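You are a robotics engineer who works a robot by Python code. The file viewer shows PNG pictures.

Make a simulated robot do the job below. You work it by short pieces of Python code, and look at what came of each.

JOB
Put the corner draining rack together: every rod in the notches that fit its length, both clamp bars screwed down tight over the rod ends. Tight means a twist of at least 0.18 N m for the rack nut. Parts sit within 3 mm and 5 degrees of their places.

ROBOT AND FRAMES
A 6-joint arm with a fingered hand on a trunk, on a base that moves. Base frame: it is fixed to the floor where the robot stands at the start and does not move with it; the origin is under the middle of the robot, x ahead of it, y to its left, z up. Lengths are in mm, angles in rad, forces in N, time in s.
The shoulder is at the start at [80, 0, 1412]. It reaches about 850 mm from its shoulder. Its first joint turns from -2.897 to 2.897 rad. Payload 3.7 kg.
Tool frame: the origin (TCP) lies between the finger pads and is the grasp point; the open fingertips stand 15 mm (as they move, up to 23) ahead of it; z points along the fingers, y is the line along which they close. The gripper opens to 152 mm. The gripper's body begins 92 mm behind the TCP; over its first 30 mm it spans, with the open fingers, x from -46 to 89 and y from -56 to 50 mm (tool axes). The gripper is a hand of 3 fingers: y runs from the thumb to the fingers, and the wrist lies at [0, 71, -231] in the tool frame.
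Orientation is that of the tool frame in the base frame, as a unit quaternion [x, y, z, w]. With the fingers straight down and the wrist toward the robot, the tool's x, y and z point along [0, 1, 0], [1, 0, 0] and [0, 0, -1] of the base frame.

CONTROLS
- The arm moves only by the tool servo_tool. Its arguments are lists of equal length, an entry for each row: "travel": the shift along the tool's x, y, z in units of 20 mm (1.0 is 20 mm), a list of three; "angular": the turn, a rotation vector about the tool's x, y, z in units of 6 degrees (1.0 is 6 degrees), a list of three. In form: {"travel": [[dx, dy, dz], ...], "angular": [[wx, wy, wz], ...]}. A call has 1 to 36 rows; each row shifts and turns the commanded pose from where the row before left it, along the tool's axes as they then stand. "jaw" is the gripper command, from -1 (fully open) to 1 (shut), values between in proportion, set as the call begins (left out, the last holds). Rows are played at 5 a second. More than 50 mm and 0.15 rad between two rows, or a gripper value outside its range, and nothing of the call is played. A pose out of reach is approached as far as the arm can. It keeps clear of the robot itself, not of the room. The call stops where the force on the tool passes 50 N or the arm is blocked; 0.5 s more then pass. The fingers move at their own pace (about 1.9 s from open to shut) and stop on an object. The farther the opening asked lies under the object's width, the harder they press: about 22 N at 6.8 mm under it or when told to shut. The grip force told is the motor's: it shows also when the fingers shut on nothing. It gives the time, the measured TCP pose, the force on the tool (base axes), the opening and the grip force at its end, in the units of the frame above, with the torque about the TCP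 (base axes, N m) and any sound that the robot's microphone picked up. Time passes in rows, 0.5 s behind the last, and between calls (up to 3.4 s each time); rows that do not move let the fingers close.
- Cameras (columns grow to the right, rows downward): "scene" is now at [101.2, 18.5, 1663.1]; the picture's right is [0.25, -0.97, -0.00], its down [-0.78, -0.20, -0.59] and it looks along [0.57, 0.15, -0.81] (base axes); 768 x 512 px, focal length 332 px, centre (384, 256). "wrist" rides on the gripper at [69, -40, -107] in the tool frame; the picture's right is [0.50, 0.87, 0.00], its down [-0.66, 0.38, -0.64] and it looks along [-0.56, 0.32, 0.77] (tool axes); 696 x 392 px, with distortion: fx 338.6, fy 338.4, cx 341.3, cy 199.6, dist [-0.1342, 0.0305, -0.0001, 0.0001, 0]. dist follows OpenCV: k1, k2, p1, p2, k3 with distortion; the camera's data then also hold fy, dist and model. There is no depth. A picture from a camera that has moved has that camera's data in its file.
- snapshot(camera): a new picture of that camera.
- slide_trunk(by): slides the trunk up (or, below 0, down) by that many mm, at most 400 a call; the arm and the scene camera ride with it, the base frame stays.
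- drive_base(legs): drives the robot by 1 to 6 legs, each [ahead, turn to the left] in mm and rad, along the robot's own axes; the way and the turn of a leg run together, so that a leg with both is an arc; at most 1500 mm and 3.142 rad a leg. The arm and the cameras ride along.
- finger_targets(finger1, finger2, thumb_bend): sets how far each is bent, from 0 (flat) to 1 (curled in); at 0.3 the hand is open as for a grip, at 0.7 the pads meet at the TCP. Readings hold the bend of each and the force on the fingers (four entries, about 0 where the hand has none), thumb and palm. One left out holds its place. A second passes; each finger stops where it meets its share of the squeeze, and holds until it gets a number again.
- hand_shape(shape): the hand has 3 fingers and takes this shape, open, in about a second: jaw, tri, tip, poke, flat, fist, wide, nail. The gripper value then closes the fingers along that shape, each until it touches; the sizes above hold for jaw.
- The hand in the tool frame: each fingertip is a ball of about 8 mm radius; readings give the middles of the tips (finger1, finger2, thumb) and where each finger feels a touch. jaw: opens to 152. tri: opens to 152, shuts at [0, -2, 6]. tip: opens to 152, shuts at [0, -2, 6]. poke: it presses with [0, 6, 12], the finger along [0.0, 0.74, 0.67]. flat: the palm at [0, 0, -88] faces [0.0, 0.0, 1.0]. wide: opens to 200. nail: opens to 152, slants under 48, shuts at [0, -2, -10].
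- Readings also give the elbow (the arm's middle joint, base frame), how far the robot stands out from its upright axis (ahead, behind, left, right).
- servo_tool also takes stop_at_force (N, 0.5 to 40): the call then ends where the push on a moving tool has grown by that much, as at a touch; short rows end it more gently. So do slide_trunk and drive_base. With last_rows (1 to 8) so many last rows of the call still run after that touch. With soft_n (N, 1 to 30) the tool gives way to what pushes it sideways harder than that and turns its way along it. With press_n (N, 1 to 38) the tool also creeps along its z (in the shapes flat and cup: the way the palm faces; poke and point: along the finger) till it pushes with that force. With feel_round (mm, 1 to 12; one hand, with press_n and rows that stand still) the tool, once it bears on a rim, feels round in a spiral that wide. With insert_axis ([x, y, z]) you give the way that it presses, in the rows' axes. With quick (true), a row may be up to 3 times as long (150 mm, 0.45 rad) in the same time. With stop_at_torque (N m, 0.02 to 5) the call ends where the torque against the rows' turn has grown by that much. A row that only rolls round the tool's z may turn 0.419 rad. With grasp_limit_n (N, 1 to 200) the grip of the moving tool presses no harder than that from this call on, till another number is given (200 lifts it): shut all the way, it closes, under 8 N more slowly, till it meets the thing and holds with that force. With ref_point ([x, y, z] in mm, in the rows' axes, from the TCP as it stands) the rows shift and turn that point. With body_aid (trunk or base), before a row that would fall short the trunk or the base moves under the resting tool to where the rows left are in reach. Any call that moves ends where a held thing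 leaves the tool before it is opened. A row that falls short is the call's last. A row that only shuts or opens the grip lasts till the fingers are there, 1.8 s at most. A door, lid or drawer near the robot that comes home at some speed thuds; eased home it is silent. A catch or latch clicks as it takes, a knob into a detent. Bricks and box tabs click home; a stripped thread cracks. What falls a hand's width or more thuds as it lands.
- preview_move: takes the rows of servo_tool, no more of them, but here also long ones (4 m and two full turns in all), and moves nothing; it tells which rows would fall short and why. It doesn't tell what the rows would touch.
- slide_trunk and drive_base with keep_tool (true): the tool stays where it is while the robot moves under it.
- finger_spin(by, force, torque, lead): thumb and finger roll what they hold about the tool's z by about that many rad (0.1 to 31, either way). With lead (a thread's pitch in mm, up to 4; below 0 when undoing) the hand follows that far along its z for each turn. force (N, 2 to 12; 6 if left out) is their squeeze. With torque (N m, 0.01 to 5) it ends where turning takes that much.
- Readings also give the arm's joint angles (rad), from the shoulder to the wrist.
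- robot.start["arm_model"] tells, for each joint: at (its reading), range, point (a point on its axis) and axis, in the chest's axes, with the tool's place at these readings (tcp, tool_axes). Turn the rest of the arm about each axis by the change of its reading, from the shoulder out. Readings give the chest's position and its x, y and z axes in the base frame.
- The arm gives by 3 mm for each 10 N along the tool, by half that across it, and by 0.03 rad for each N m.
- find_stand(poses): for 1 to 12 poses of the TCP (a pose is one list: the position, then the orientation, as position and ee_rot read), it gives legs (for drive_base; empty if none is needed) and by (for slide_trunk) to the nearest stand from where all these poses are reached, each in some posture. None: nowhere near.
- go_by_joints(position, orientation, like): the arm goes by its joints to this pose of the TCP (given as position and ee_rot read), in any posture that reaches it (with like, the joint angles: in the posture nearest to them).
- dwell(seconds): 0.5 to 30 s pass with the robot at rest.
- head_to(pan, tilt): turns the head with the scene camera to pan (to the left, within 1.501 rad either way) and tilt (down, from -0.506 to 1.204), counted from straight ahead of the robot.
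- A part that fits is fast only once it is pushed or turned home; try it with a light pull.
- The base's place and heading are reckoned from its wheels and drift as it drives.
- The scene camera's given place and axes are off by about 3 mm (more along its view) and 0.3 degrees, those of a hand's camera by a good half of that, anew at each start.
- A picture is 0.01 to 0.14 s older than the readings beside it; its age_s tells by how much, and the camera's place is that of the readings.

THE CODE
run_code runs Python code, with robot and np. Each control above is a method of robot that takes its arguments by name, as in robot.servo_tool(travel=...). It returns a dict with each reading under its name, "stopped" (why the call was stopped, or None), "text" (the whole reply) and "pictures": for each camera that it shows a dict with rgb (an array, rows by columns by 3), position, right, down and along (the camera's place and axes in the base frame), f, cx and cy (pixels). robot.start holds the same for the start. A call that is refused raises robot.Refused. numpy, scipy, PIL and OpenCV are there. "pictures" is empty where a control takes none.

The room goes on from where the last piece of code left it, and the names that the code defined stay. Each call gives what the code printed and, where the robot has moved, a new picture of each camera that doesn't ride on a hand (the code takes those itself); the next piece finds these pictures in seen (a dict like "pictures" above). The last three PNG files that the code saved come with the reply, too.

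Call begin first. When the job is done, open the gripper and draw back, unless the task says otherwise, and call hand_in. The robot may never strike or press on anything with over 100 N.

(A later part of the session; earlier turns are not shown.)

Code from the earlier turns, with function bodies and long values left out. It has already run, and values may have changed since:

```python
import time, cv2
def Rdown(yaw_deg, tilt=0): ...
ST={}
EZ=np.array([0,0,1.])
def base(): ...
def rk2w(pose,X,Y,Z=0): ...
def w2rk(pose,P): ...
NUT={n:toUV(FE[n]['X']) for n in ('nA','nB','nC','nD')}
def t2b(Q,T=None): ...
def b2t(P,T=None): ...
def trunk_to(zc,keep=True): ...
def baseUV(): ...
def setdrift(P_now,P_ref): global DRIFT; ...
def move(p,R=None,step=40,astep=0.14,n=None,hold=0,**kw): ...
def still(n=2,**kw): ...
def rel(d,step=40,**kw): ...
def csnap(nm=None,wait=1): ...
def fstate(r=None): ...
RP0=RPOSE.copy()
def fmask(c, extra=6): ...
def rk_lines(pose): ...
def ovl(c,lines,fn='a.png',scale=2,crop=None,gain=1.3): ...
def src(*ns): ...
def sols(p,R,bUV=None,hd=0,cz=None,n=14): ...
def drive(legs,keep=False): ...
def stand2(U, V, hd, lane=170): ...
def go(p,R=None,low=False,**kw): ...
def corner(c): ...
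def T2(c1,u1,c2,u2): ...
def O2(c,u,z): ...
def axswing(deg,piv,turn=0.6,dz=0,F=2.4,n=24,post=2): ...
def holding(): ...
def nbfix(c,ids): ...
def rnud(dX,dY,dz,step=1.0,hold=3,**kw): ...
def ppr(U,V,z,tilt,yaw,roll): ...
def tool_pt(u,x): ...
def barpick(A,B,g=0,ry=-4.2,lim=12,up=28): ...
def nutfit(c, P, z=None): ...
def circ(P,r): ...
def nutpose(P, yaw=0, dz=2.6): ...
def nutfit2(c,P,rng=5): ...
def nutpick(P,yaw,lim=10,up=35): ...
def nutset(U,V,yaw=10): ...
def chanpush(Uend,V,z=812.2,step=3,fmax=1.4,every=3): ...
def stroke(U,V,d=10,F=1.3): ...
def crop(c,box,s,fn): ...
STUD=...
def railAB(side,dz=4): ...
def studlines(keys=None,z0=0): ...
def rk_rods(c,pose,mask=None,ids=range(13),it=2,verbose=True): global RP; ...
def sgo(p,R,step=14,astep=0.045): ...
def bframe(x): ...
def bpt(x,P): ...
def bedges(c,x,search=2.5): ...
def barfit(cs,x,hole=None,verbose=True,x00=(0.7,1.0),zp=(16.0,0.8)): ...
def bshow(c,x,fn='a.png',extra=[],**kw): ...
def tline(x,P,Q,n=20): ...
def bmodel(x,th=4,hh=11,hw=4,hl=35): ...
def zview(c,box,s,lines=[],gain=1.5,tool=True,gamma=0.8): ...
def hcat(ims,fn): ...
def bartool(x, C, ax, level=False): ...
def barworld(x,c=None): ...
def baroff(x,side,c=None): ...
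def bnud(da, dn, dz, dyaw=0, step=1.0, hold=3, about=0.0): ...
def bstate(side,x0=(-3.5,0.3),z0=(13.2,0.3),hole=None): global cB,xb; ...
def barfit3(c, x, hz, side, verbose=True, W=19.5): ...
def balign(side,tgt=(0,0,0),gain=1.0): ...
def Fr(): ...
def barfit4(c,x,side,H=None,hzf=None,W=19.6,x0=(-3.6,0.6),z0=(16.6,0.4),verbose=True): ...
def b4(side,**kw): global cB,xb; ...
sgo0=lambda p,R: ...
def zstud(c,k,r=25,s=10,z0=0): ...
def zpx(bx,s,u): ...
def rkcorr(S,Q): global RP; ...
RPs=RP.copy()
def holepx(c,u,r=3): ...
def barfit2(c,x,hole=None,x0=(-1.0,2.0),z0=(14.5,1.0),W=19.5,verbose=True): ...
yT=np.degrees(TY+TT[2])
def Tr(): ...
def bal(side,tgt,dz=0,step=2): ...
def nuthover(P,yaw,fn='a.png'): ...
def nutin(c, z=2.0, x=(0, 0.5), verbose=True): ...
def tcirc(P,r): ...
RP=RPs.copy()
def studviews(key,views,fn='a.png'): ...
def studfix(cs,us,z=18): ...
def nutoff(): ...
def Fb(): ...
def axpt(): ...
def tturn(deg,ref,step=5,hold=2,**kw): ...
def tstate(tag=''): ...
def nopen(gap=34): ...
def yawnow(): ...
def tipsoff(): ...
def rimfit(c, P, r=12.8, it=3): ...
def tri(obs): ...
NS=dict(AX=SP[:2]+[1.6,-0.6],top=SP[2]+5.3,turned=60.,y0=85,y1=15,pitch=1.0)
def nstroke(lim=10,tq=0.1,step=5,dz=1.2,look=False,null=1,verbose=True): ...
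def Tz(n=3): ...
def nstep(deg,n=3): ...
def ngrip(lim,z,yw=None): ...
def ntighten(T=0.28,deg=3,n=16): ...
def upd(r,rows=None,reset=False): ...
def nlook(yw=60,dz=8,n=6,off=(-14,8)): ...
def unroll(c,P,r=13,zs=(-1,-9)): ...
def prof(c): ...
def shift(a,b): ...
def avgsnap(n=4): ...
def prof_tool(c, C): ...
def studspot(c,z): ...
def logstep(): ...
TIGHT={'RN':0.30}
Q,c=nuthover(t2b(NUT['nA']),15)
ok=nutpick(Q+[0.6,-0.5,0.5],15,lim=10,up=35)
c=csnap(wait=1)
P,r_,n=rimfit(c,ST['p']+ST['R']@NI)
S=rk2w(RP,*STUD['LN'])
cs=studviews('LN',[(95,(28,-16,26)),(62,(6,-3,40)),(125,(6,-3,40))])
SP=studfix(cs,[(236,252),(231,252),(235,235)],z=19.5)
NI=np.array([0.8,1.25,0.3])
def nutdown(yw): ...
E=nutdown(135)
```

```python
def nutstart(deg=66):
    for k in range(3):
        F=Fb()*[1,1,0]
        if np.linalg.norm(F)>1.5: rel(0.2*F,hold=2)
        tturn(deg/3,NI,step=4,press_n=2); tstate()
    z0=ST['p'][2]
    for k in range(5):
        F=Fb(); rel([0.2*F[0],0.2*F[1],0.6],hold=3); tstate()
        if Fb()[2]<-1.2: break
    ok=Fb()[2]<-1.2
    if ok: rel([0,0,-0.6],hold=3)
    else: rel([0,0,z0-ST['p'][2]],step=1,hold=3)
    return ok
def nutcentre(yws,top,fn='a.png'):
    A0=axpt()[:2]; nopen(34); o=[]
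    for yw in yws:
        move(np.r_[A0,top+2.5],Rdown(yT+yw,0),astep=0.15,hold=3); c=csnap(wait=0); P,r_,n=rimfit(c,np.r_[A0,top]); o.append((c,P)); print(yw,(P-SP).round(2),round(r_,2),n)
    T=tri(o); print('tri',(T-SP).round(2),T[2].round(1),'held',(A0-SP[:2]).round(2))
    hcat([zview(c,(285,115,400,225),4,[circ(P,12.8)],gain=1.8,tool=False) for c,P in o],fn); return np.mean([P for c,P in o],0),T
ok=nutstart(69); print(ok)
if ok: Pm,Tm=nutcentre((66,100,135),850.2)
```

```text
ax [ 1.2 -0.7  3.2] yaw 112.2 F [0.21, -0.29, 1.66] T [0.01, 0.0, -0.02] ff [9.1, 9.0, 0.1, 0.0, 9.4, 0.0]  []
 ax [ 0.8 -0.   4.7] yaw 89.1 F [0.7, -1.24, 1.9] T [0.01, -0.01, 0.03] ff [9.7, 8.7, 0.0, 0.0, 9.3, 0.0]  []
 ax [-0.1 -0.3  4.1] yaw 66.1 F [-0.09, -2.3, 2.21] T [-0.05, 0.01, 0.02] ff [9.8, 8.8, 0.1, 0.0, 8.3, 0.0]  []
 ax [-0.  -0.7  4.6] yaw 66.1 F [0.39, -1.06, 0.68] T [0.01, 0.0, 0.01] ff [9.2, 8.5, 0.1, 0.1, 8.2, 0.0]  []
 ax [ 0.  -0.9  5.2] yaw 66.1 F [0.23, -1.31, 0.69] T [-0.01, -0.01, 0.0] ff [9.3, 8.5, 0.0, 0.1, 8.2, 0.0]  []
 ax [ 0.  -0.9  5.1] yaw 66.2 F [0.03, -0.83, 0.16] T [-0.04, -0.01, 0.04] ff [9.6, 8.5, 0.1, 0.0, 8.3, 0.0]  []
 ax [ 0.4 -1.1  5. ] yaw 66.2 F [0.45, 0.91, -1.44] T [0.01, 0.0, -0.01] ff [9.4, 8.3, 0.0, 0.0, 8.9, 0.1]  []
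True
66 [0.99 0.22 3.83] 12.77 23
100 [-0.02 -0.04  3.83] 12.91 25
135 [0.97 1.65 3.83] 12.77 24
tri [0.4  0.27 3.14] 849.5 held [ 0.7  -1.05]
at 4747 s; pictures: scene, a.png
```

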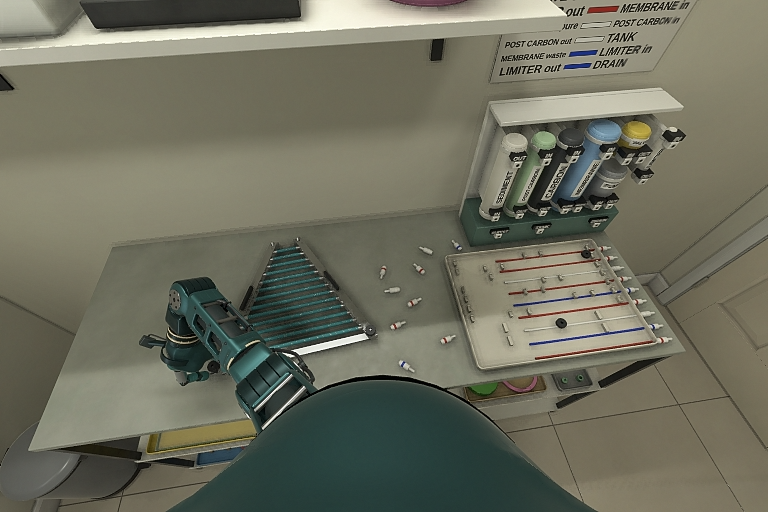

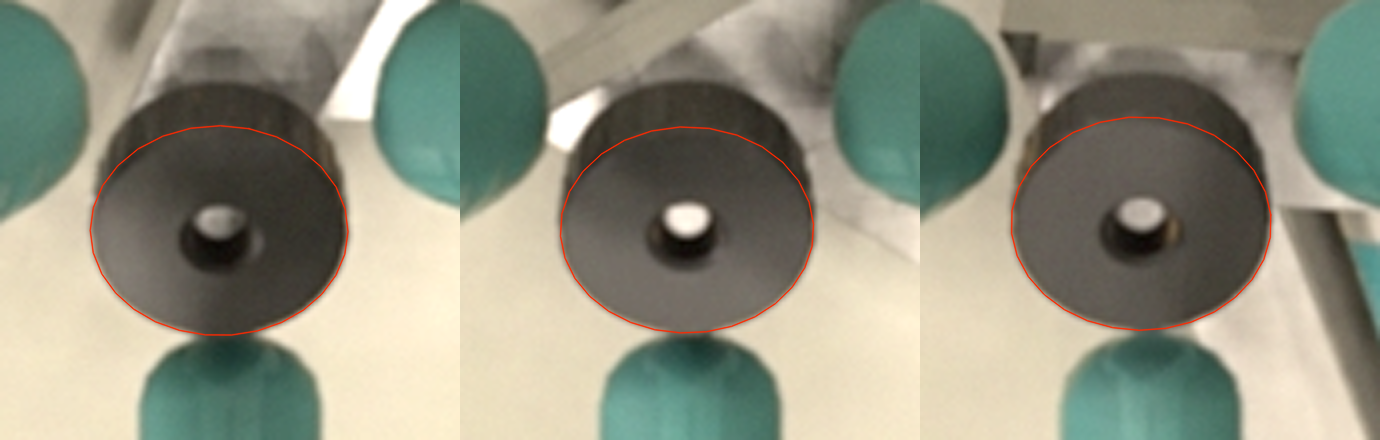

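```python
NS_RN=NS
NS=dict(AX=SP[:2]+[0.7,0.0],top=850.2,turned=69.,y0=138,y1=63,pitch=1.0,zmin=849.2)
def nrun(n=26):
    for k in range(n):
        if nstroke(dz=max(1.0,NS['zmin']-NS['top'])): break
    fstate()
nrun()
```

```text
turned 75 144 F0 [-0.2 -0.6  0. ] F [-0.2  1.6  0.1] Tz [0.06, 0.02, 0.0] ff [7.7 8.2 9.7] off [ 0.2 -1. ]  []
turned 75 219 F0 [-0.9  1.1  0.1] F [-0.7  0.1  0.2] Tz [-0.01, -0.04, 0.0] ff [5.7 5.8 7.4] off [-0.3 -0.6]  []
turned 75 294 F0 [ 0.  -0.1 -0.2] F [-0.2 -0.3 -0.4] Tz [0.0, 0.0, 0.02] ff [8.1 8.4 7.8] off [-0.  -0.4]  []
turned 75 369 F0 [1.6 0.1 0. ] F [1.9 0.6 0.5] Tz [0.02, -0.03, 0.04] ff [ 9.5  7.5 10.1] off [-0.  -0.9]  []
turned 75 444 F0 [-1.6  0.2 -0. ] F [-4.4  0.8  0. ] Tz [0.04, 0.02, 0.05] ff [ 8.  10.6  9.8] off [-0.2 -0.7]  []
turned 75 519 F0 [ 0.  -0.9 -0.2] F [-1.2  0.   0. ] Tz [-0.02, 0.0, 0.01] ff [5.8 7.6 7.6] off [ 0.8 -1.1]  []
turned 75 593 F0 [-0.6  0.7  0.3] F [-0.4  3.2  0.6] Tz [0.01, 0.01, 0.02] ff [ 9.   8.2 10.3] off [-0.1 -0.9]  []
turned 75 669 F0 [ 2.5 -0.8  0.3] F [ 0.3 -0.2  0. ] Tz [-0.03, 0.03, 0.03] ff [6.9 5.9 7.9] off [-0.4 -2.9]  []
turned 75 743 F0 [ 0.2  0.3 -0.2] F [-0.6 -1.6 -0.1] Tz [0.0, -0.03, 0.04] ff [10.1 10.2  9.1] off [-0.7  0.5]  []
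turned 75 819 F0 [-0.6  0.5 -0.2] F [0.2 2.7 0.2] Tz [0.04, 0.03, 0.02] ff [ 8.3  8.  10.2] off [ 0.2 -0.3]  []
turned 75 893 F0 [ 1.  -0.2  0.2] F [ 0.6  0.2 -0. ] Tz [0.02, -0.01, 0.03] ff [9.2 7.8 8.6] off [-0.4 -0.7]  []
turned 75 968 F0 [ 0.7 -0.  -0.2] F [-1.6 -0.6 -0.1] Tz [0.03, -0.01, 0.02] ff [6.6 6.2 5.1] off [0.6 1.2]  []
turned 75 1043 F0 [-0.4 -0.8  0.1] F [-0.8 -0.6  0.1] Tz [0.01, 0.02, 0.01] ff [6.1 7.6 6.4] off [-0.6  0.8]  []
turned 75 1118 F0 [-1.4  0.2 -0.4] F [-2.6  2.4  0. ] Tz [0.03, 0.02, 0.01] ff [8.  9.2 9.8] off [ 0.1 -1.3]  []
turned 75 1193 F0 [-1.   1.1  0.3] F [-3.1  1.5  0.2] Tz [0.03, 0.03, 0.05] ff [7.6 9.7 9.8] off [ 0.4 -0.3]  []
turned 75 1268 F0 [-1.3  0.3 -0.2] F [-3.7  0.  -0.1] Tz [0.0, 0.08, 0.0] ff [ 8.1 10.1  9.3] off [ 0.4 -0.2]  []
turned 75 1343 F0 [ 0.3  0.4 -0.4] F [-0.9 -0.9  0.3] Tz [0.01, 0.03, 0.07] ff [6.1 5.6 6.7] off [ 0.4 -1.8]  []
turned 75 1418 F0 [ 0.2 -0.   0.1] F [0.9 3.7 0.3] Tz [0.01, -0.02, 0.03] ff [ 8.8  9.2 10.7] off [0.4 0.7]  []
turned 75 1493 F0 [ 0.4 -0.9 -0.2] F [-2.8  0.1 -0.1] Tz [-0.01, 0.01, 0.03] ff [8.2 9.5 8.3] off [ 1.4 -0. ]  []
turned 66 1559 F0 [0.7 0.5 0.2] F [-1.5 -0.3  0. ] Tz [0.01, 0.01, 0.09] ff [ 8.3 10.5  9.3] off [-1.  -0.8] stopped in row 14: the torque grew by the amount asked; the commanded pose is now the measured one ['stopped in row 14: the torque grew by the amount asked; the commanded pose is now the measured one']
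z 847.5 F [-1.5, -0.3, 0.0] T [0.01, 0.01, 0.09] gap 19.3 ff 9.8 [8.3, 10.5, 0.0, 0.1, 9.3, 0.1] [[15.4, 9.2, 6.4], [-16.9, 10.1, 6.9], [0.3, -18.7, 4.6]] [[9.8, 6.2, 5.9], [-11.7, 7.6, 7.4], [-0.2, -11.4, 6.9]] stopped in row 14: the torque grew by the amount asked; the commanded pose is now the measured one ['stopped in row 14: the torque grew by the amount asked; the commanded pose is now the measured one']
at 4973 s; pictures: scene
```

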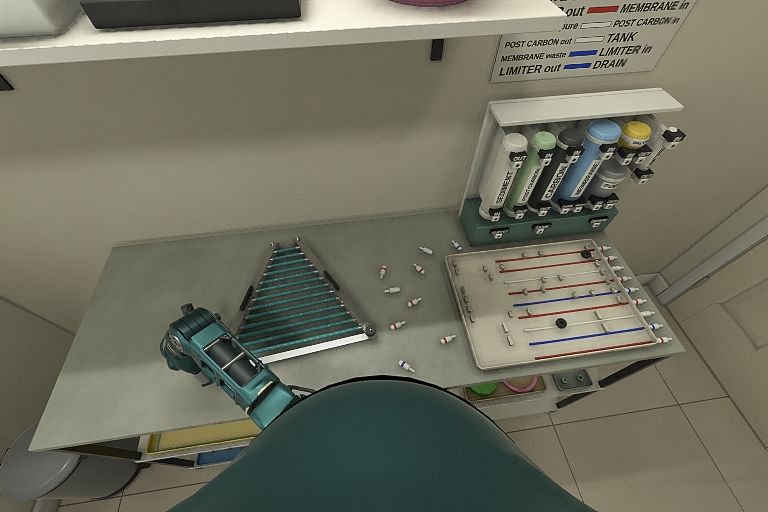

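```python
def ntighten(T=0.28,deg=3,n=24):
    ts=[]
    for k in range(n):
        t=nstep(deg,n=2); ts.append(t)
        if t>T+0.02 or (len(ts)>1 and (ts[-1]+ts[-2])/2>T): break
        if yawnow()<NS['y1']+2: break
        F=Fb()*[1,1,0]
        if np.linalg.norm(F)>2.5: rel(0.2*F,hold=1)
    fstate(); return ts
ngrip(22,848.6); still(8); print(Tz()); ts=ntighten(0.28,3)
```

```text
z 848.6 F [-1.43, 0.35, -0.19] T [-0.01, 0.01, -0.08] gap 19.9 ff 22.3 [18.4, 20.1, 0.0, 0.0, 21.4, 0.0] [[15.4, 8.3, 6.4], [-14.9, 9.3, 5.9], [0.3, -17.3, 6.4]] [[10.5, 5.5, 5.8], [-11.3, 6.5, 6.4], [-0.2, -13.5, 6.3]]  []
-0.08581508394280946
yaw 135.2 Tz 0.061 F [-0.6 -0.8 -0. ] ff [20.1 21.1 21.1] []
yaw 132.3 Tz 0.133 F [-1.8 -0.7 -0.1] ff [19.2 21.1 21.7] []
yaw 129.4 Tz 0.15 F [-0.6  1.2  0. ] ff [20.  20.3 21.7] []
yaw 126.4 Tz 0.141 F [ 0.   0.2 -2.5] ff [19.4 21.2 21.4] []
yaw 123.3 Tz 0.138 F [-2.1 -0.8 -2.9] ff [18.2 21.5 21.4] []
yaw 120.3 Tz 0.156 F [-0.1 -0.6 -0.1] ff [19.5 21.4 21.4] []
yaw 117.3 Tz 0.189 F [-0.6  1.2 -0.6] ff [19.1 20.1 21.4] []
yaw 114.3 Tz 0.138 F [-0.1  2.3 -0.6] ff [19.3 19.3 21.6] []
yaw 111.4 Tz 0.196 F [-0.5 -0.9  0.4] ff [19.  20.8 21.4] []
yaw 108.7 Tz 0.168 F [0.  2.2 0.1] ff [18.7 19.5 22.1] []
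yaw 105.5 Tz 0.19 F [-0.3 -0.3 -1.3] ff [19.2 20.  21.2] []
yaw 102.6 Tz 0.211 F [-0.5 -0.8  0.2] ff [19.5 20.6 21.5] []
yaw 99.5 Tz 0.211 F [-0.4 -0.2 -0.2] ff [19.7 20.6 21.4] []
yaw 96.6 Tz 0.206 F [-0.  -0.1 -1.6] ff [19.7 20.7 21.1] []
yaw 93.8 Tz 0.242 F [-1.  -0.9 -0.4] ff [20.1 21.  21.5] []
yaw 90.7 Tz 0.221 F [-0.2 -0.8 -0.3] ff [20.7 21.1 21.5] []
yaw 87.7 Tz 0.246 F [-0.2 -1.3  0.2] ff [20.6 21.1 21.4] []
yaw 84.8 Tz 0.236 F [ 0.2 -0.1 -1.8] ff [20.3 21.  21.2] []
yaw 81.6 Tz 0.249 F [-0.5  1.1 -0. ] ff [20.2 20.5 22.2] []
yaw 78.6 Tz 0.273 F [-0.4  2.5 -0.1] ff [19.9 20.6 22.7] []
yaw 75.6 Tz 0.243 F [ 0.1  2.  -0.1] ff [20.5 20.5 21.8] []
yaw 72.7 Tz 0.266 F [ 1.7  1.7 -0.2] ff [20.8 19.7 21.6] []
yaw 69.7 Tz 0.285 F [ 0.1  0.6 -0.4] ff [20.8 21.1 21.7] []
yaw 66.9 Tz 0.311 F [-0.3 -0.8 -0.6] ff [21.5 21.3 21.6] []
z 848.7 F [-0.07, -0.7, -0.66] T [0.0, 0.06, 0.31] gap 19.1 ff 21.8 [21.5, 21.3, 0.0, 0.0, 21.6, 0.0] [[15.6, 9.1, 5.9], [-14.9, 9.3, 5.9], [0.6, -17.2, 5.3]] [[11.5, 6.9, 6.1], [-10.9, 6.5, 6.3], [1.0, -12.6, 6.3]]  []
at 5049 s; pictures: scene
```

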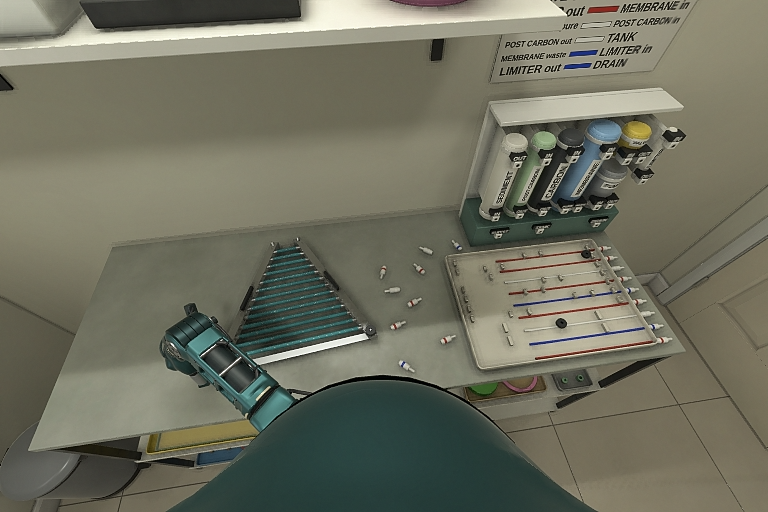

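```python
TIGHT['LN']=0.29; NS_LN=NS; nopen(40); rel([0,0,55],step=10)
for key in ('LF','RF'):
    S=rk2w(RP,*STUD[key][:2],23); St=b2t(S); print(key,St.round())
    for Ub in (222,235):
      for cz in (1040,1080,1120,1160):
        out=[]
        for th in (15,30,45,60,75):
            s=sols(S,Rdown(yT+th,0),bUV=(Ub,St[1]),hd=0,cz=cz,n=4); out.append((round(s[0][0][3],2),s[0][1]) if s else None)
        print(Ub,cz,out)
```

```text
LF [975. 629. 850.]
222 1040 [(0.35, 0.17), None, None, None, None]
222 1080 [(0.41, 0.18), None, None, None, None]
222 1120 [(0.35, 0.2), None, None, None, None]
222 1160 [None, None, None, None, None]
235 1040 [(0.67, 0.13), (0.52, 0.42), None, None, None]
235 1080 [(0.69, 0.14), (0.55, 0.44), None, None, None]
235 1120 [(0.67, 0.16), (0.52, 0.47), None, None, None]
235 1160 [(0.6, 0.18), (0.07, 0.04), None, None, None]
RF [982. 553. 850.]
222 1040 [None, None, None, None, None]
222 1080 [None, None, None, None, None]
222 1120 [None, None, None, None, None]
222 1160 [None, None, None, None, None]
235 1040 [(0.53, 0.15), None, None, None, None]
235 1080 [(0.56, 0.16), (0.24, 0.2), None, None, None]
235 1120 [(0.53, 0.18), None, None, None, None]
235 1160 [(0.41, 0.21), None, None, None, None]
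at 5054 s; pictures: scene
```

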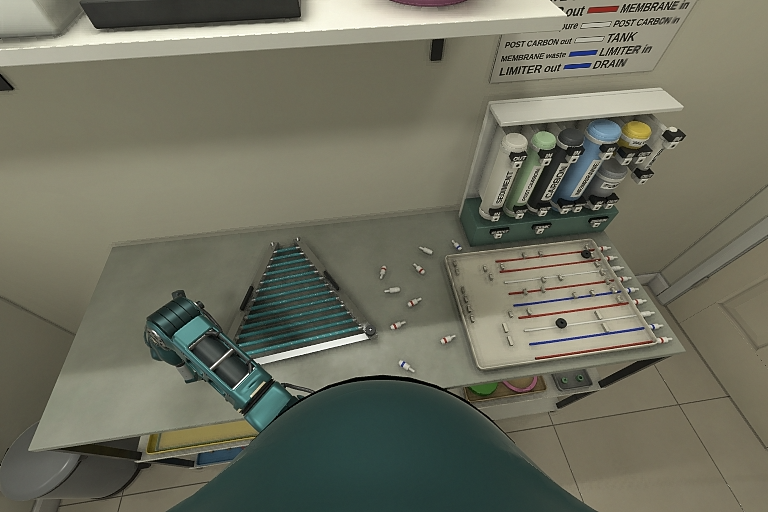

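```python
go(t2b([660,500,910]),Rdown(yT+60,0),step=25); go(t2b([670,220,910]),Rdown(yT+25,0),step=25); trunk_to(1290)
go(t2b([630,-60,910]),Rdown(yT+0,0),step=25)
Q,c=nuthover(t2b(np.r_[NUT['nC'][:2],818.6]),-5); fstate()
```

```text
trunk None [-92.4, 383.3, 1290.7] [372.6, 261.1, 911.9]
nut moved [-0.6  1.   0. ] 19.5
z 852.3 F [0.23, 0.53, 0.04] T [-0.01, 0.01, 0.06] gap 34.4 ff 0.1 [0.0, 0.0, 0.0, 0.0, 0.0, 0.0] [[22.5, 12.5, 6.1], [-23.2, 13.2, 5.6], [0.4, -26.4, 6.2]] None  []
at 5068 s; pictures: scene, a.png
```

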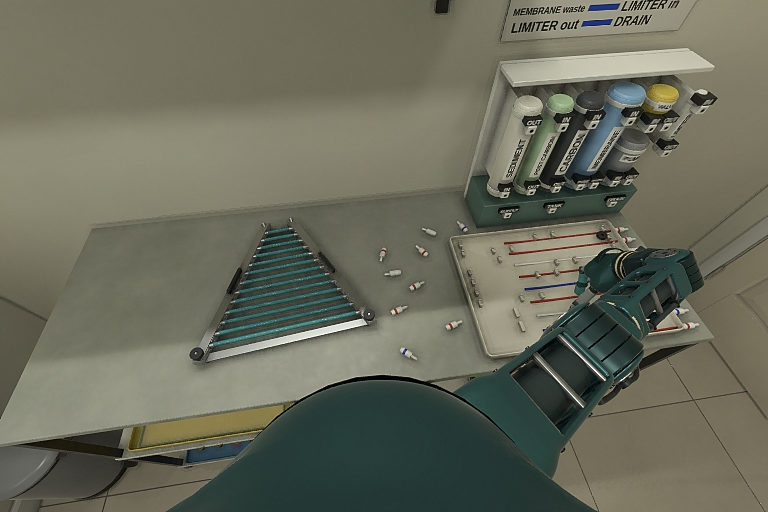

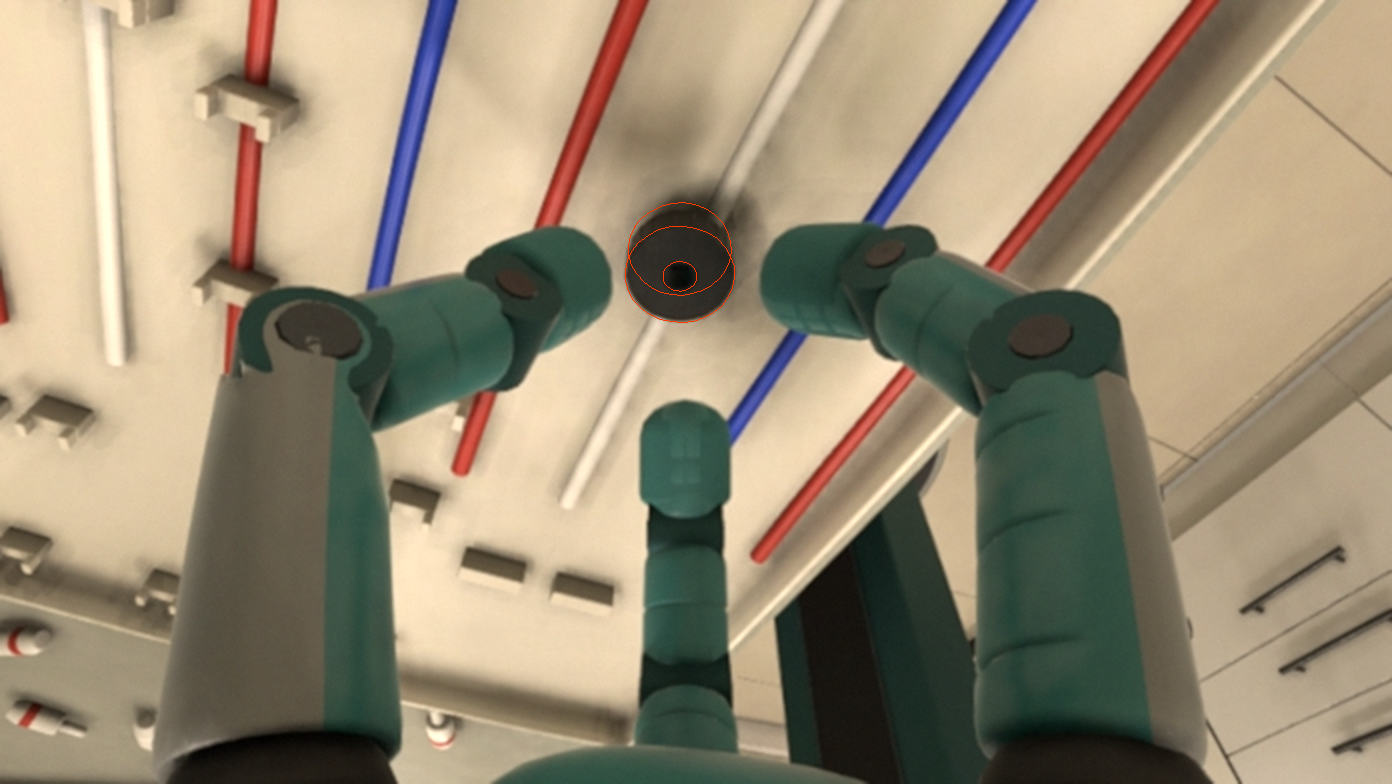

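```python
ok=nutpick(Q-[0,0,1.0],-5,lim=10,up=35); print(ok); assert ok; NUT.pop('nC',None)
c=csnap(wait=1); NI=nutin(c,0.5); P,r_,n=rimfit(c,ST['p']+ST['R']@NI); print(ST['R'].T@(P-ST['p']),r_,tipsoff())
rel([0,0,905-ST['p'][2]],step=12); b=baseUV(); go(t2b([700,b[1]-90,905]),Rdown(yT+15,5),step=25)
stand2(215,625,0.0); fstate()
```

```text
z 823.5 F [0.5, -0.2, 0.3] T [-0.01, 0.0, -0.02] gap 34.4 ff 0.1 [0.0, 0.0, 0.0, 0.0, 0.0, 0.1] [[22.5, 12.5, 6.1], [-23.2, 13.2, 5.6], [0.4, -26.4, 6.2]] None  ['out of reach, approached as far as the arm can: row 1 (row 1: the arm is stretched; short by 3.0 mm and 0.0 rad)']
dz [-2.5  1.5  2.7]
z 823.9 F [0.09, 0.17, 0.2] T [-0.03, -0.05, -0.01] gap 21.1 ff 10.2 [8.9, 8.9, 0.1, 0.0, 9.9, 0.0] [[16.9, 9.6, 5.6], [-14.8, 8.5, 6.6], [0.6, -17.9, 6.8]] [[11.9, 6.2, 5.3], [-10.4, 6.3, 6.4], [-0.4, -13.4, 6.7]]  []
z 858.9 F [0.03, -0.18, 0.03] T [-0.01, 0.01, 0.0] gap 21.1 ff 10.0 [9.1, 8.1, 0.0, 0.0, 10.2, 0.0] [[16.9, 9.6, 5.6], [-16.6, 9.5, 6.3], [0.6, -17.9, 6.8]] [[10.6, 6.1, 5.5], [-10.4, 6.1, 6.4], [0.4, -12.0, 6.8]]  []
True
nut in hand [ 2.1 -0.1  0.5] 27.4
[ 2.2557307  -0.20101087  0.50178554] 12.297151024932981 [0.17885787 0.92033333]
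stand [211. 617.] -0.015 hand [468. 505. 904.]
z 904.0 F [0.3, -0.4, -0.4] T [0.04, 0.02, -0.02] gap 22.0 ff 9.7 [9.2, 8.1, 0.1, 0.1, 9.6, 0.1] [[16.9, 9.6, 5.6], [-16.6, 9.5, 6.3], [0.6, -17.9, 6.8]] [[10.1, 5.7, 6.2], [-10.7, 7.4, 5.9], [0.0, -11.8, 6.3]]  []
at 5134 s; pictures: scene
```

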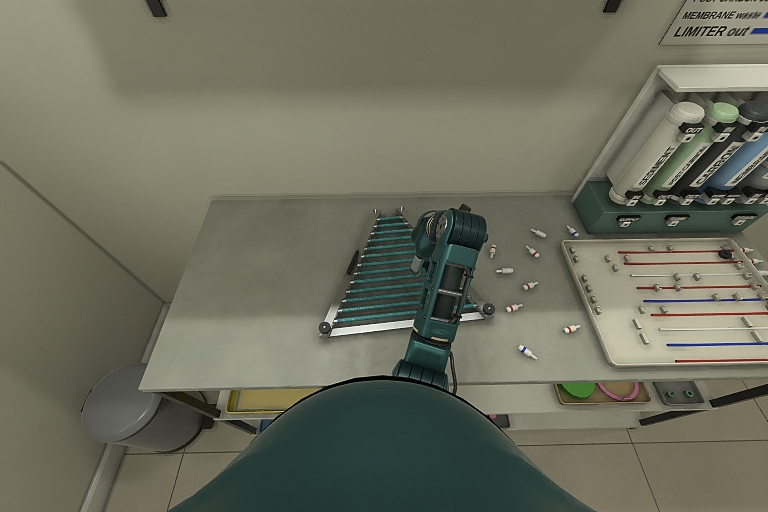

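```python
def nmask(c):
    m=fmask(c,6); cv2.circle(m,(341,168),42,1,-1); return m
def relocate(fn='a.png',mask=None,X=-150,Y=-60,h=130,rng=12):
    global RP
    p=rk2w(RP,X,Y,h); R=Rdown(np.degrees(RP[2])+25,22); go(p,R,step=25); c=csnap(wait=2); m=nmask(c) if mask is None else mask
    ovl(c,rk_lines(RP)+studlines(z0=4),fn,gain=1.2); return c,m
RP=RPs.copy(); c,m=relocate()
```

```text
at 5136 s; pictures: scene, a.png
```

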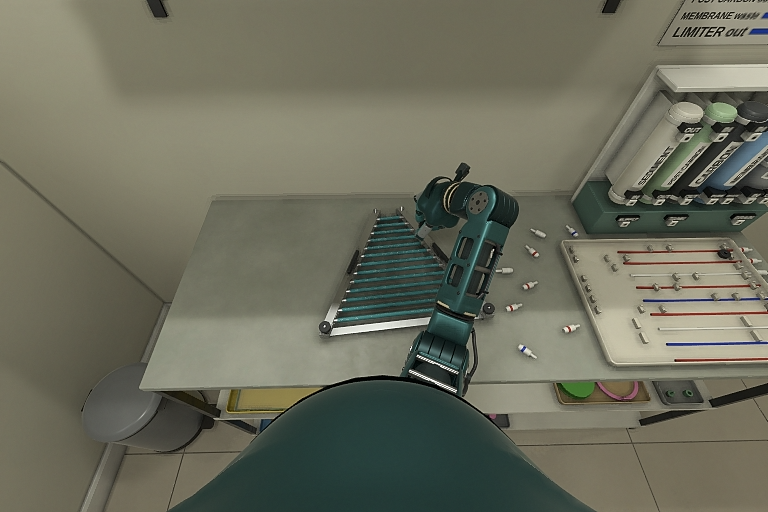

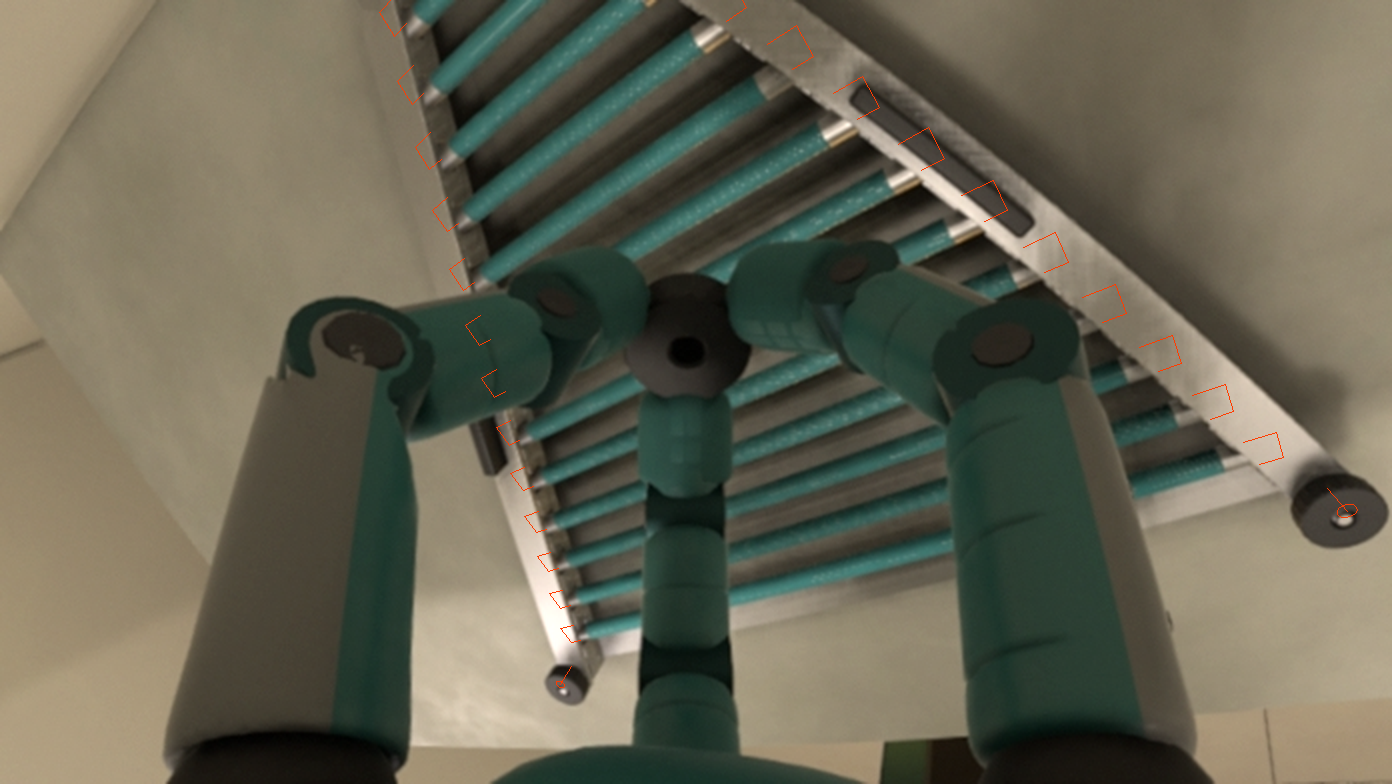

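```python
Q_=np.array([w2rk(RP,O2(c,u,RP[3]+19.5))[:2] for u in ((1344,519),(564,692))]); S_=np.array([STUD['RN'][:2],STUD['LN'][:2]]); print((Q_-S_).round(1))
RP[:2]+=(rk2w(RP,*(Q_-S_).mean(0),0)-rk2w(RP,0,0,0))[:2]; RP=rk_rods(c,RP,m,it=1); setdrift(np.r_[RP[:2],0],np.r_[RP0[:2],0]); print(baseUV())
b=base(); fw=np.array([np.cos(b[2]),np.sin(b[2]),0]); lf=np.cross(EZ,fw); B0=np.r_[b[:2],0]
def rb(P): return np.array([(P-B0)@fw,(P-B0)@lf,P[2]]).round(1)
print('studs',rb(rk2w(RP,*STUD['LF'])),rb(rk2w(RP,*STUD['RF'])),'edge',rb(O2(c,(500,746),800)),rb(O2(c,(1000,736),800)))
p=B0+fw*380-lf*60+[0,0,930]; R=Rdown(np.degrees(b[2])+35,12); print(sols(p,R),sols(p,R,cz=1400))
```

```text
[[-1.6  1.8]
 [-4.7 -0.2]]
30 [-0.8865  2.4384  0.0047] res 0.46
[210.34885383 622.6277635 ]
studs [759.6  25.4 844.9] [768.6 -50.1 844.9] edge [292.8 303.  800. ] [295.  -89.9 800. ]
[([0.57, 0.07, 0.0, 2.44, 0.88, -1.9, 2.52], 0.11)] [([0.57, -0.13, 0.0, 2.15, 0.82, -1.58, 2.16], 0.41)]
at 5136 s; pictures: none, as the robot has not moved
```

```python
go(B0+fw*480-lf*80+[0,0,940],Rdown(np.degrees(b[2])+25,15),step=25); trunk_to(1420)
CG=[]
for ah,l,z in ((270,-230,960),(300,-130,1000)):
    p=B0+fw*ah+lf*l+[0,0,z]; R=Rdown(np.degrees(b[2])+5,8); s=sols(p,R); print(s)
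    if s and s[0][1]>0.05: go(p,R,step=25); CG.append(csnap(wait=2))
for k,c in enumerate(CG): ovl(c,[[B0+fw*268*np.cos(t)+lf*268*np.sin(t)+[0,0,z] for t in np.linspace(-1.5,1.5,40)] for z in (0,250)],'ab'[k]+'.png',gain=1.3)
```

```text
trunk None [-133.6, 604.3, 1419.1] [352.8, 572.6, 941.9]
[([1.22, -0.06, 0.0, 2.16, 0.82, -1.74, 2.13], 0.26)]
[([0.87, -0.21, 0.0, 2.48, 0.66, -1.67, 2.45], 0.09)]
at 5147 s; pictures: scene, a.png, b.png
```

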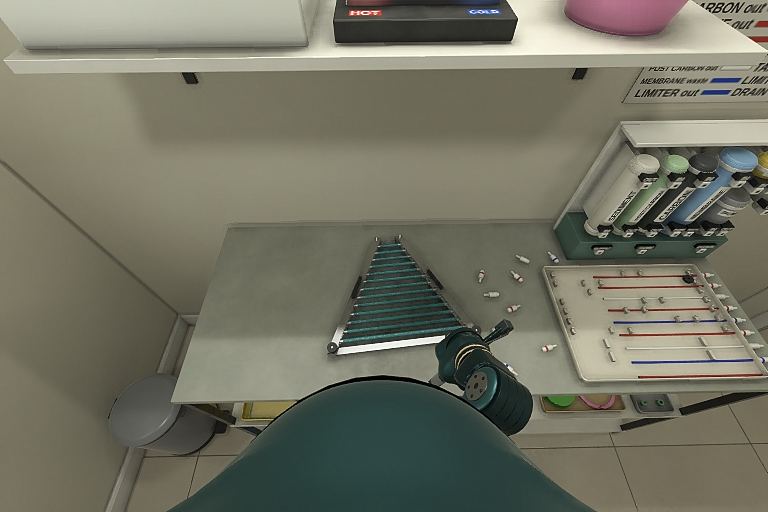

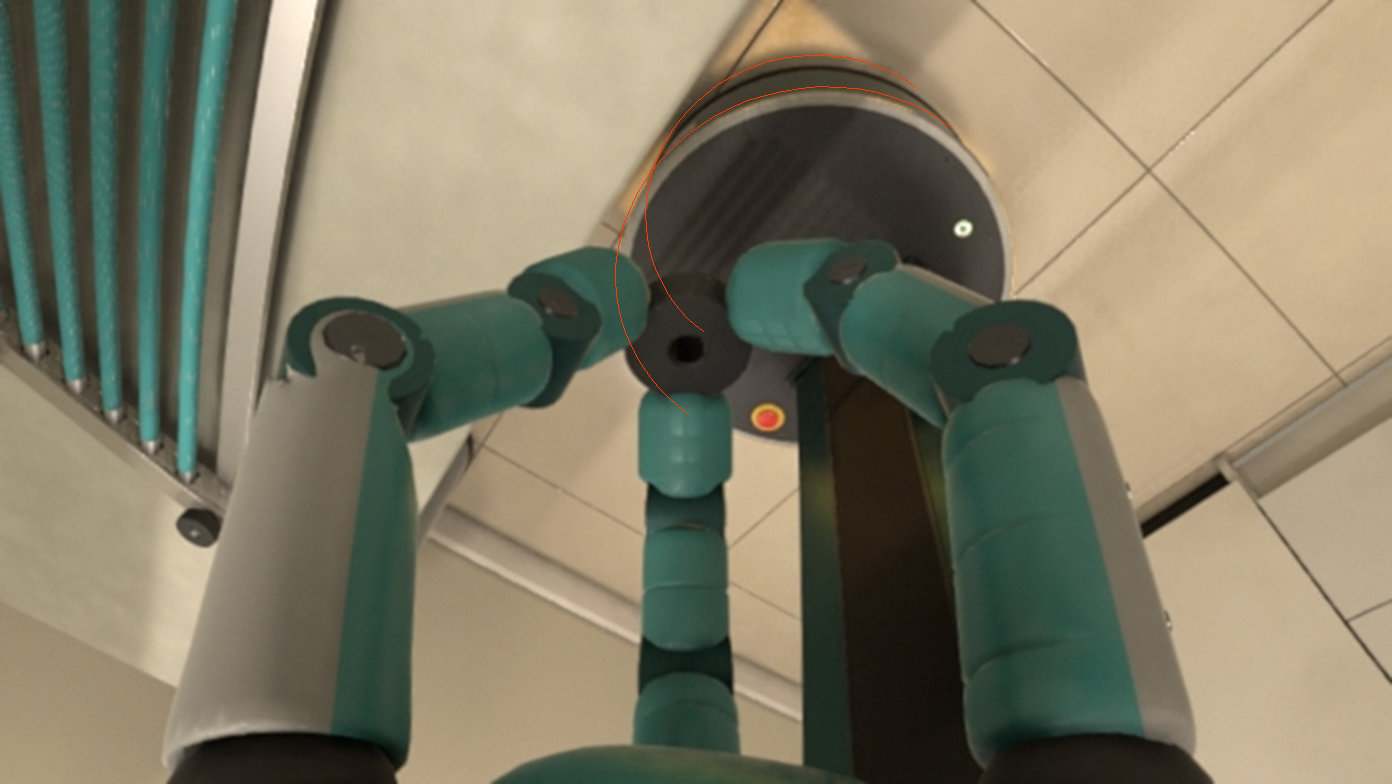

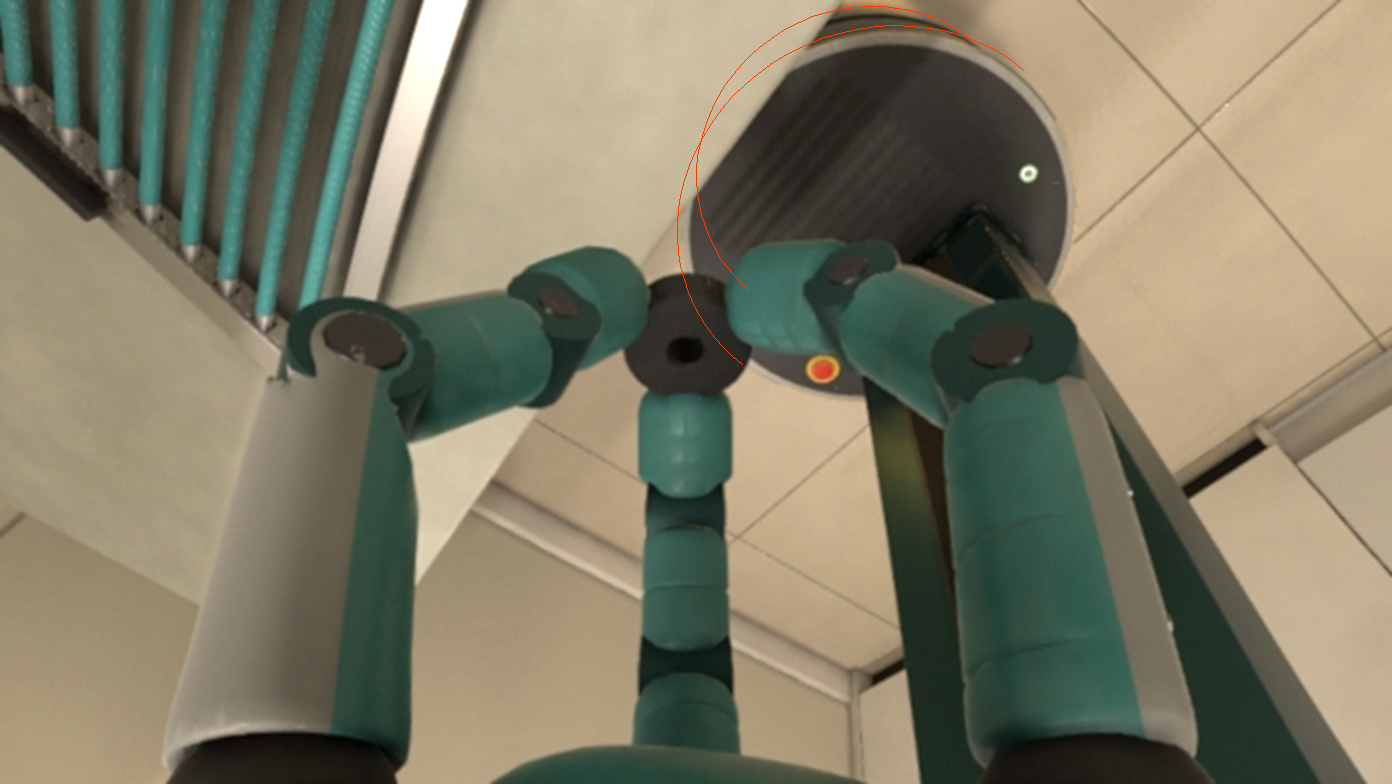

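```python
p=B0+fw*270-lf*250+[0,0,960]; go(p,Rdown(np.degrees(b[2])+0,8),step=25)
CG=[]
for ah,l,z in ((170,-360,900),(110,-400,900)):
    p=B0+fw*ah+lf*l+[0,0,z]; R=Rdown(np.degrees(b[2])-42,5); s=sols(p,R); print(s)
    if s and s[0][1]>0.05: go(p,R,step=25); CG.append(csnap(wait=2)); print(rb(CG[-1]['position']))
for k,c in enumerate(CG): ovl(c,[[B0+fw*268*np.cos(t)+lf*268*np.sin(t)+[0,0,z] for t in np.linspace(-1.5,1.5,40)] for z in (250,)],'ab'[k]+'.png',gain=1.3)
```

```text
[([1.49, 0.03, 0.0, 1.85, 0.53, -1.29, 2.39], 0.62)]
[ 146.2 -431.7 1009.8]
[([1.67, 0.14, 0.0, 1.7, 0.63, -1.36, 2.22], 0.64)]
[  87.4 -471.2 1009.5]
at 5154 s; pictures: scene, a.png, b.png
```

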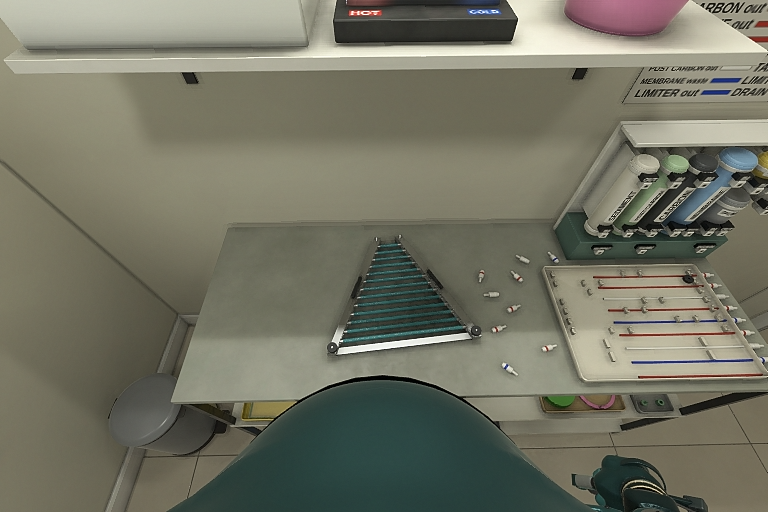

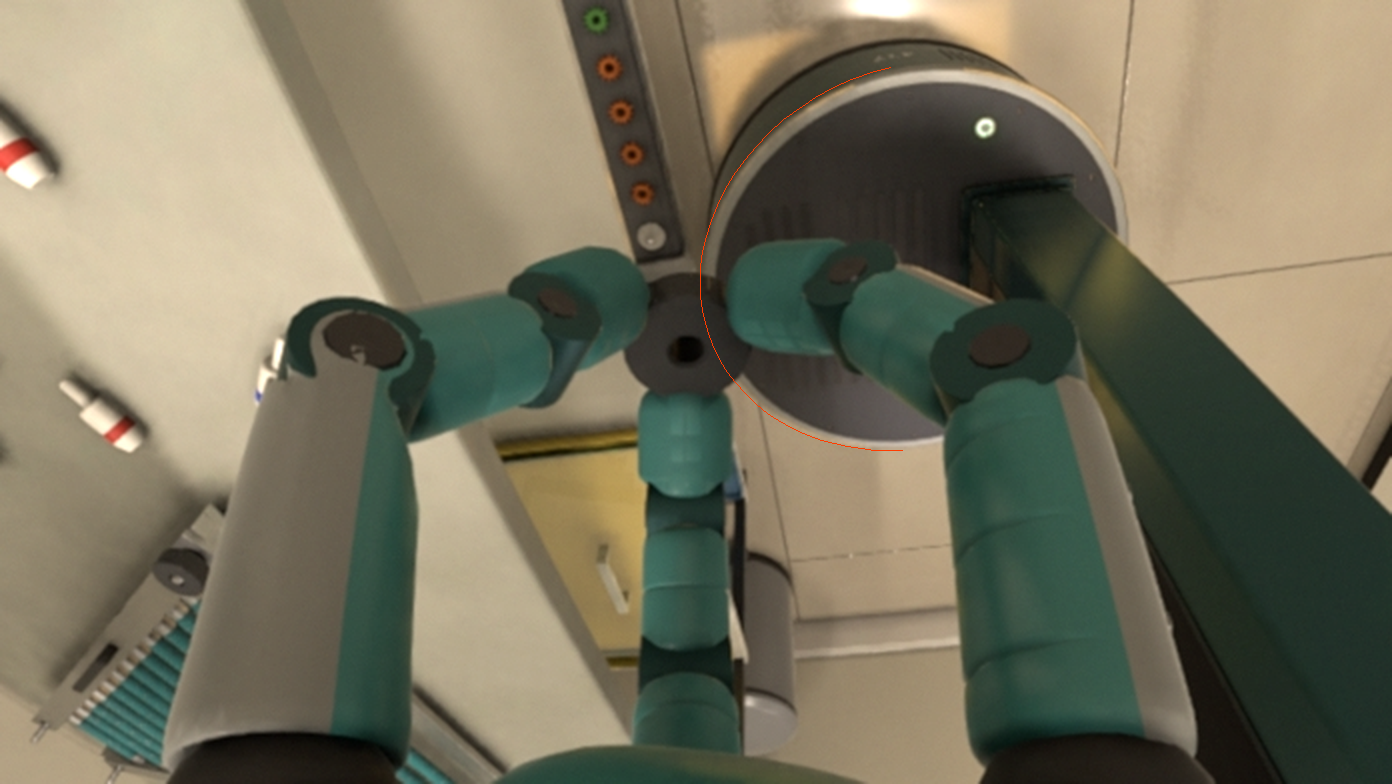

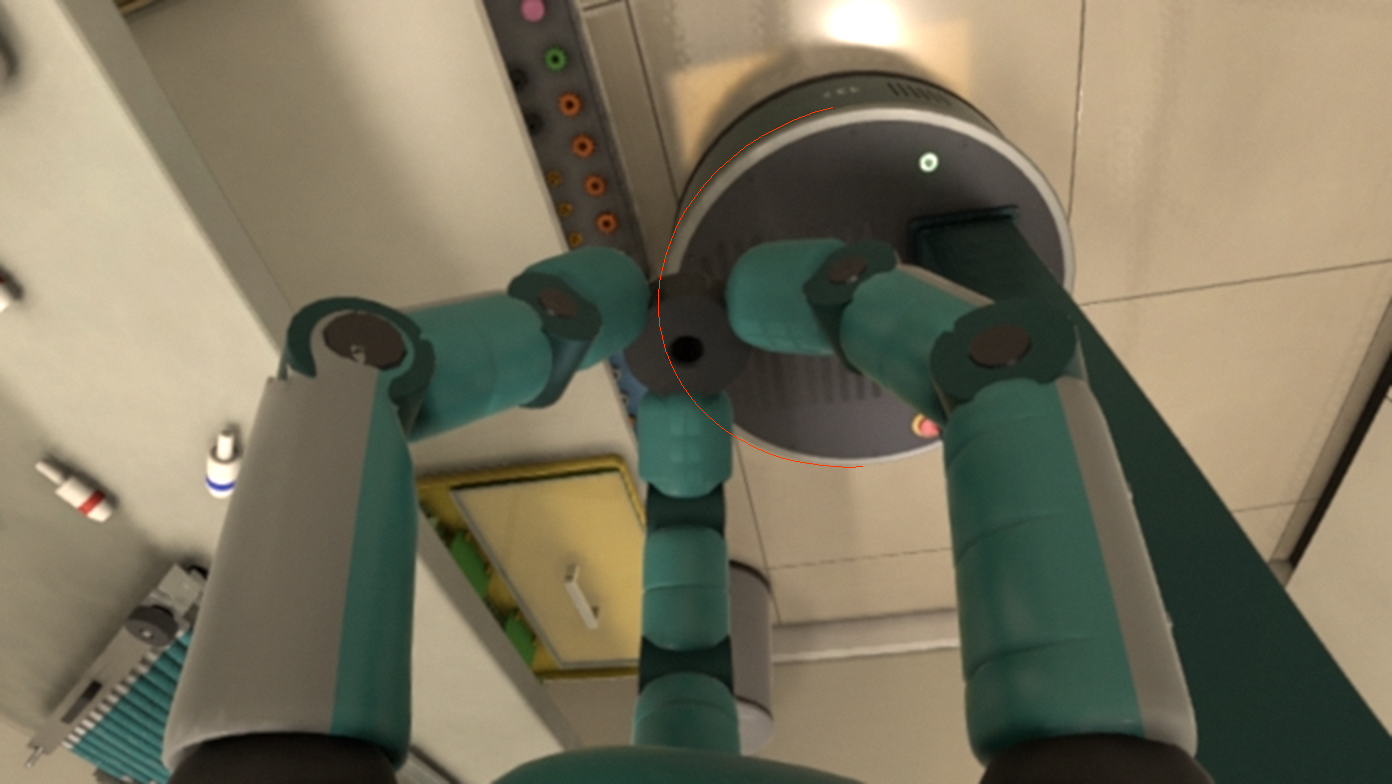

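```python
ca,cb=CG
for u1,u2 in (((596,20),(555,59)),((609,68),(569,104)),((621,112),(582,146)),((632,154),(595,186)),((642,194),(606,223))):
    P=T2(ca,u1,cb,u2); print(rb(P))
z=P[2]-10
print('tray front',rb(O2(ca,(657,130),z)),rb(O2(cb,(612,140),z)),'shelf front',rb(O2(ca,(668,130),z-8)),rb(O2(cb,(622,140),z-8)))
print('mid shelf',rb(T2(ca,(497,445),cb,(452,489))), [rb(O2(ca,(590,110),zz)) for zz in (400,450,500)],[rb(O2(cb,(520,100),zz)) for zz in (400,450,500)])
print('base rim',rb(O2(ca,(708,232),200)),rb(O2(cb,(674,232),200)))
```

```text
[ 346.  -355.    89.2]
[ 345.3 -295.    87.5]
[ 342.  -238.8   96.4]
[ 341.9 -179.4   91.9]
[ 343.9 -118.6   83.4]
tray front [ 304.4 -201.2   73.4] [ 304.4 -232.1   73.4] shelf front [ 290.8 -196.4   65.4] [ 292.5 -227.2   65.4]
mid shelf [ 383.4 -131.7  634.8] [array([ 303.8, -310.3,  400. ]), array([ 290.9, -320.2,  450. ]), array([ 278. , -330.2,  500. ])] [array([ 299.9, -367.6,  400. ]), array([ 282.5, -376.1,  450. ]), array([ 265.1, -384.6,  500. ])]
base rim [247.6 -94.2 200. ] [ 228. -134.  200.]
at 5154 s; pictures: none, as the robot has not moved
```

```python
go(B0+fw*280-lf*260+[0,0,950],Rdown(np.degrees(b[2])-5,8),step=25); go(B0+fw*500-lf*80+[0,0,940],Rdown(np.degrees(b[2])+20,10),step=25)
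trunk_to(1280)
r=drive([[19,0]]); print(r['text'][-400:]); b=base(); print(((np.r_[b[:2],0]-B0)@fw).round(1),baseUV())
fw=np.array([np.cos(b[2]),np.sin(b[2]),0]); lf=np.cross(EZ,fw); B0=np.r_[b[:2],0]; print('studs',rb(rk2w(RP,*STUD['LF'])),rb(rk2w(RP,*STUD['RF'])))
for key in ('LF','RF'):
    S=rk2w(RP,*STUD[key][:2],23); rad=np.degrees(np.arctan2(*rb(S)[[1,0]])*738/658+b[2])
    for tl in (0,3):
        out=[]
        for th in (8,15,30,45,60):
            s=sols(S,Rdown(rad+th,tl),cz=1100,n=4); out.append((round(s[0][0][3],2),s[0][1]) if s else None)
        print(key,round(rad-yT,1),tl,out)
```

```text
trunk None [-132.8, 604.3, 1281.4] [373.0, 572.4, 940.9]
]
joint angles: [0.368, 0.346, 0.0, 2.121, 0.536, -1.714, 2.712]
elbow: [113.0, 576.1, 970.6]
trunk travel left (down, up): [-642.0, 198.0]
robot x, y, heading: [-115.9, 606.1, 0.103]
stands out: [566.0, 268.0, 304.0, 304.0]
chest position: [-113.6, 606.4, 1282.0]
chest axes: [[0.9945, 0.1047, -0.0001], [-0.1047, 0.9945, 0.0001], [0.0001, -0.0001, 1.0]]
head pan, tilt: [0.0, 0.949]
stops so far: 2
17.6 [227.97116825 625.78276497]
studs [741.9  25.6 844.9] [751.3 -49.8 844.9]
LF 1.1 0 [(0.71, 0.01), (0.68, 0.15), (0.54, 0.45), None, None]
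LF 1.1 3 [(0.85, 0.01), (0.83, 0.14), (0.71, 0.44), (0.4, 0.37), None]
RF -5.4 0 [(0.51, 0.03), (0.46, 0.18), None, None, None]
RF -5.4 3 [(0.72, 0.02), None, (0.52, 0.48), None, None]
at 5163 s; pictures: scene
```

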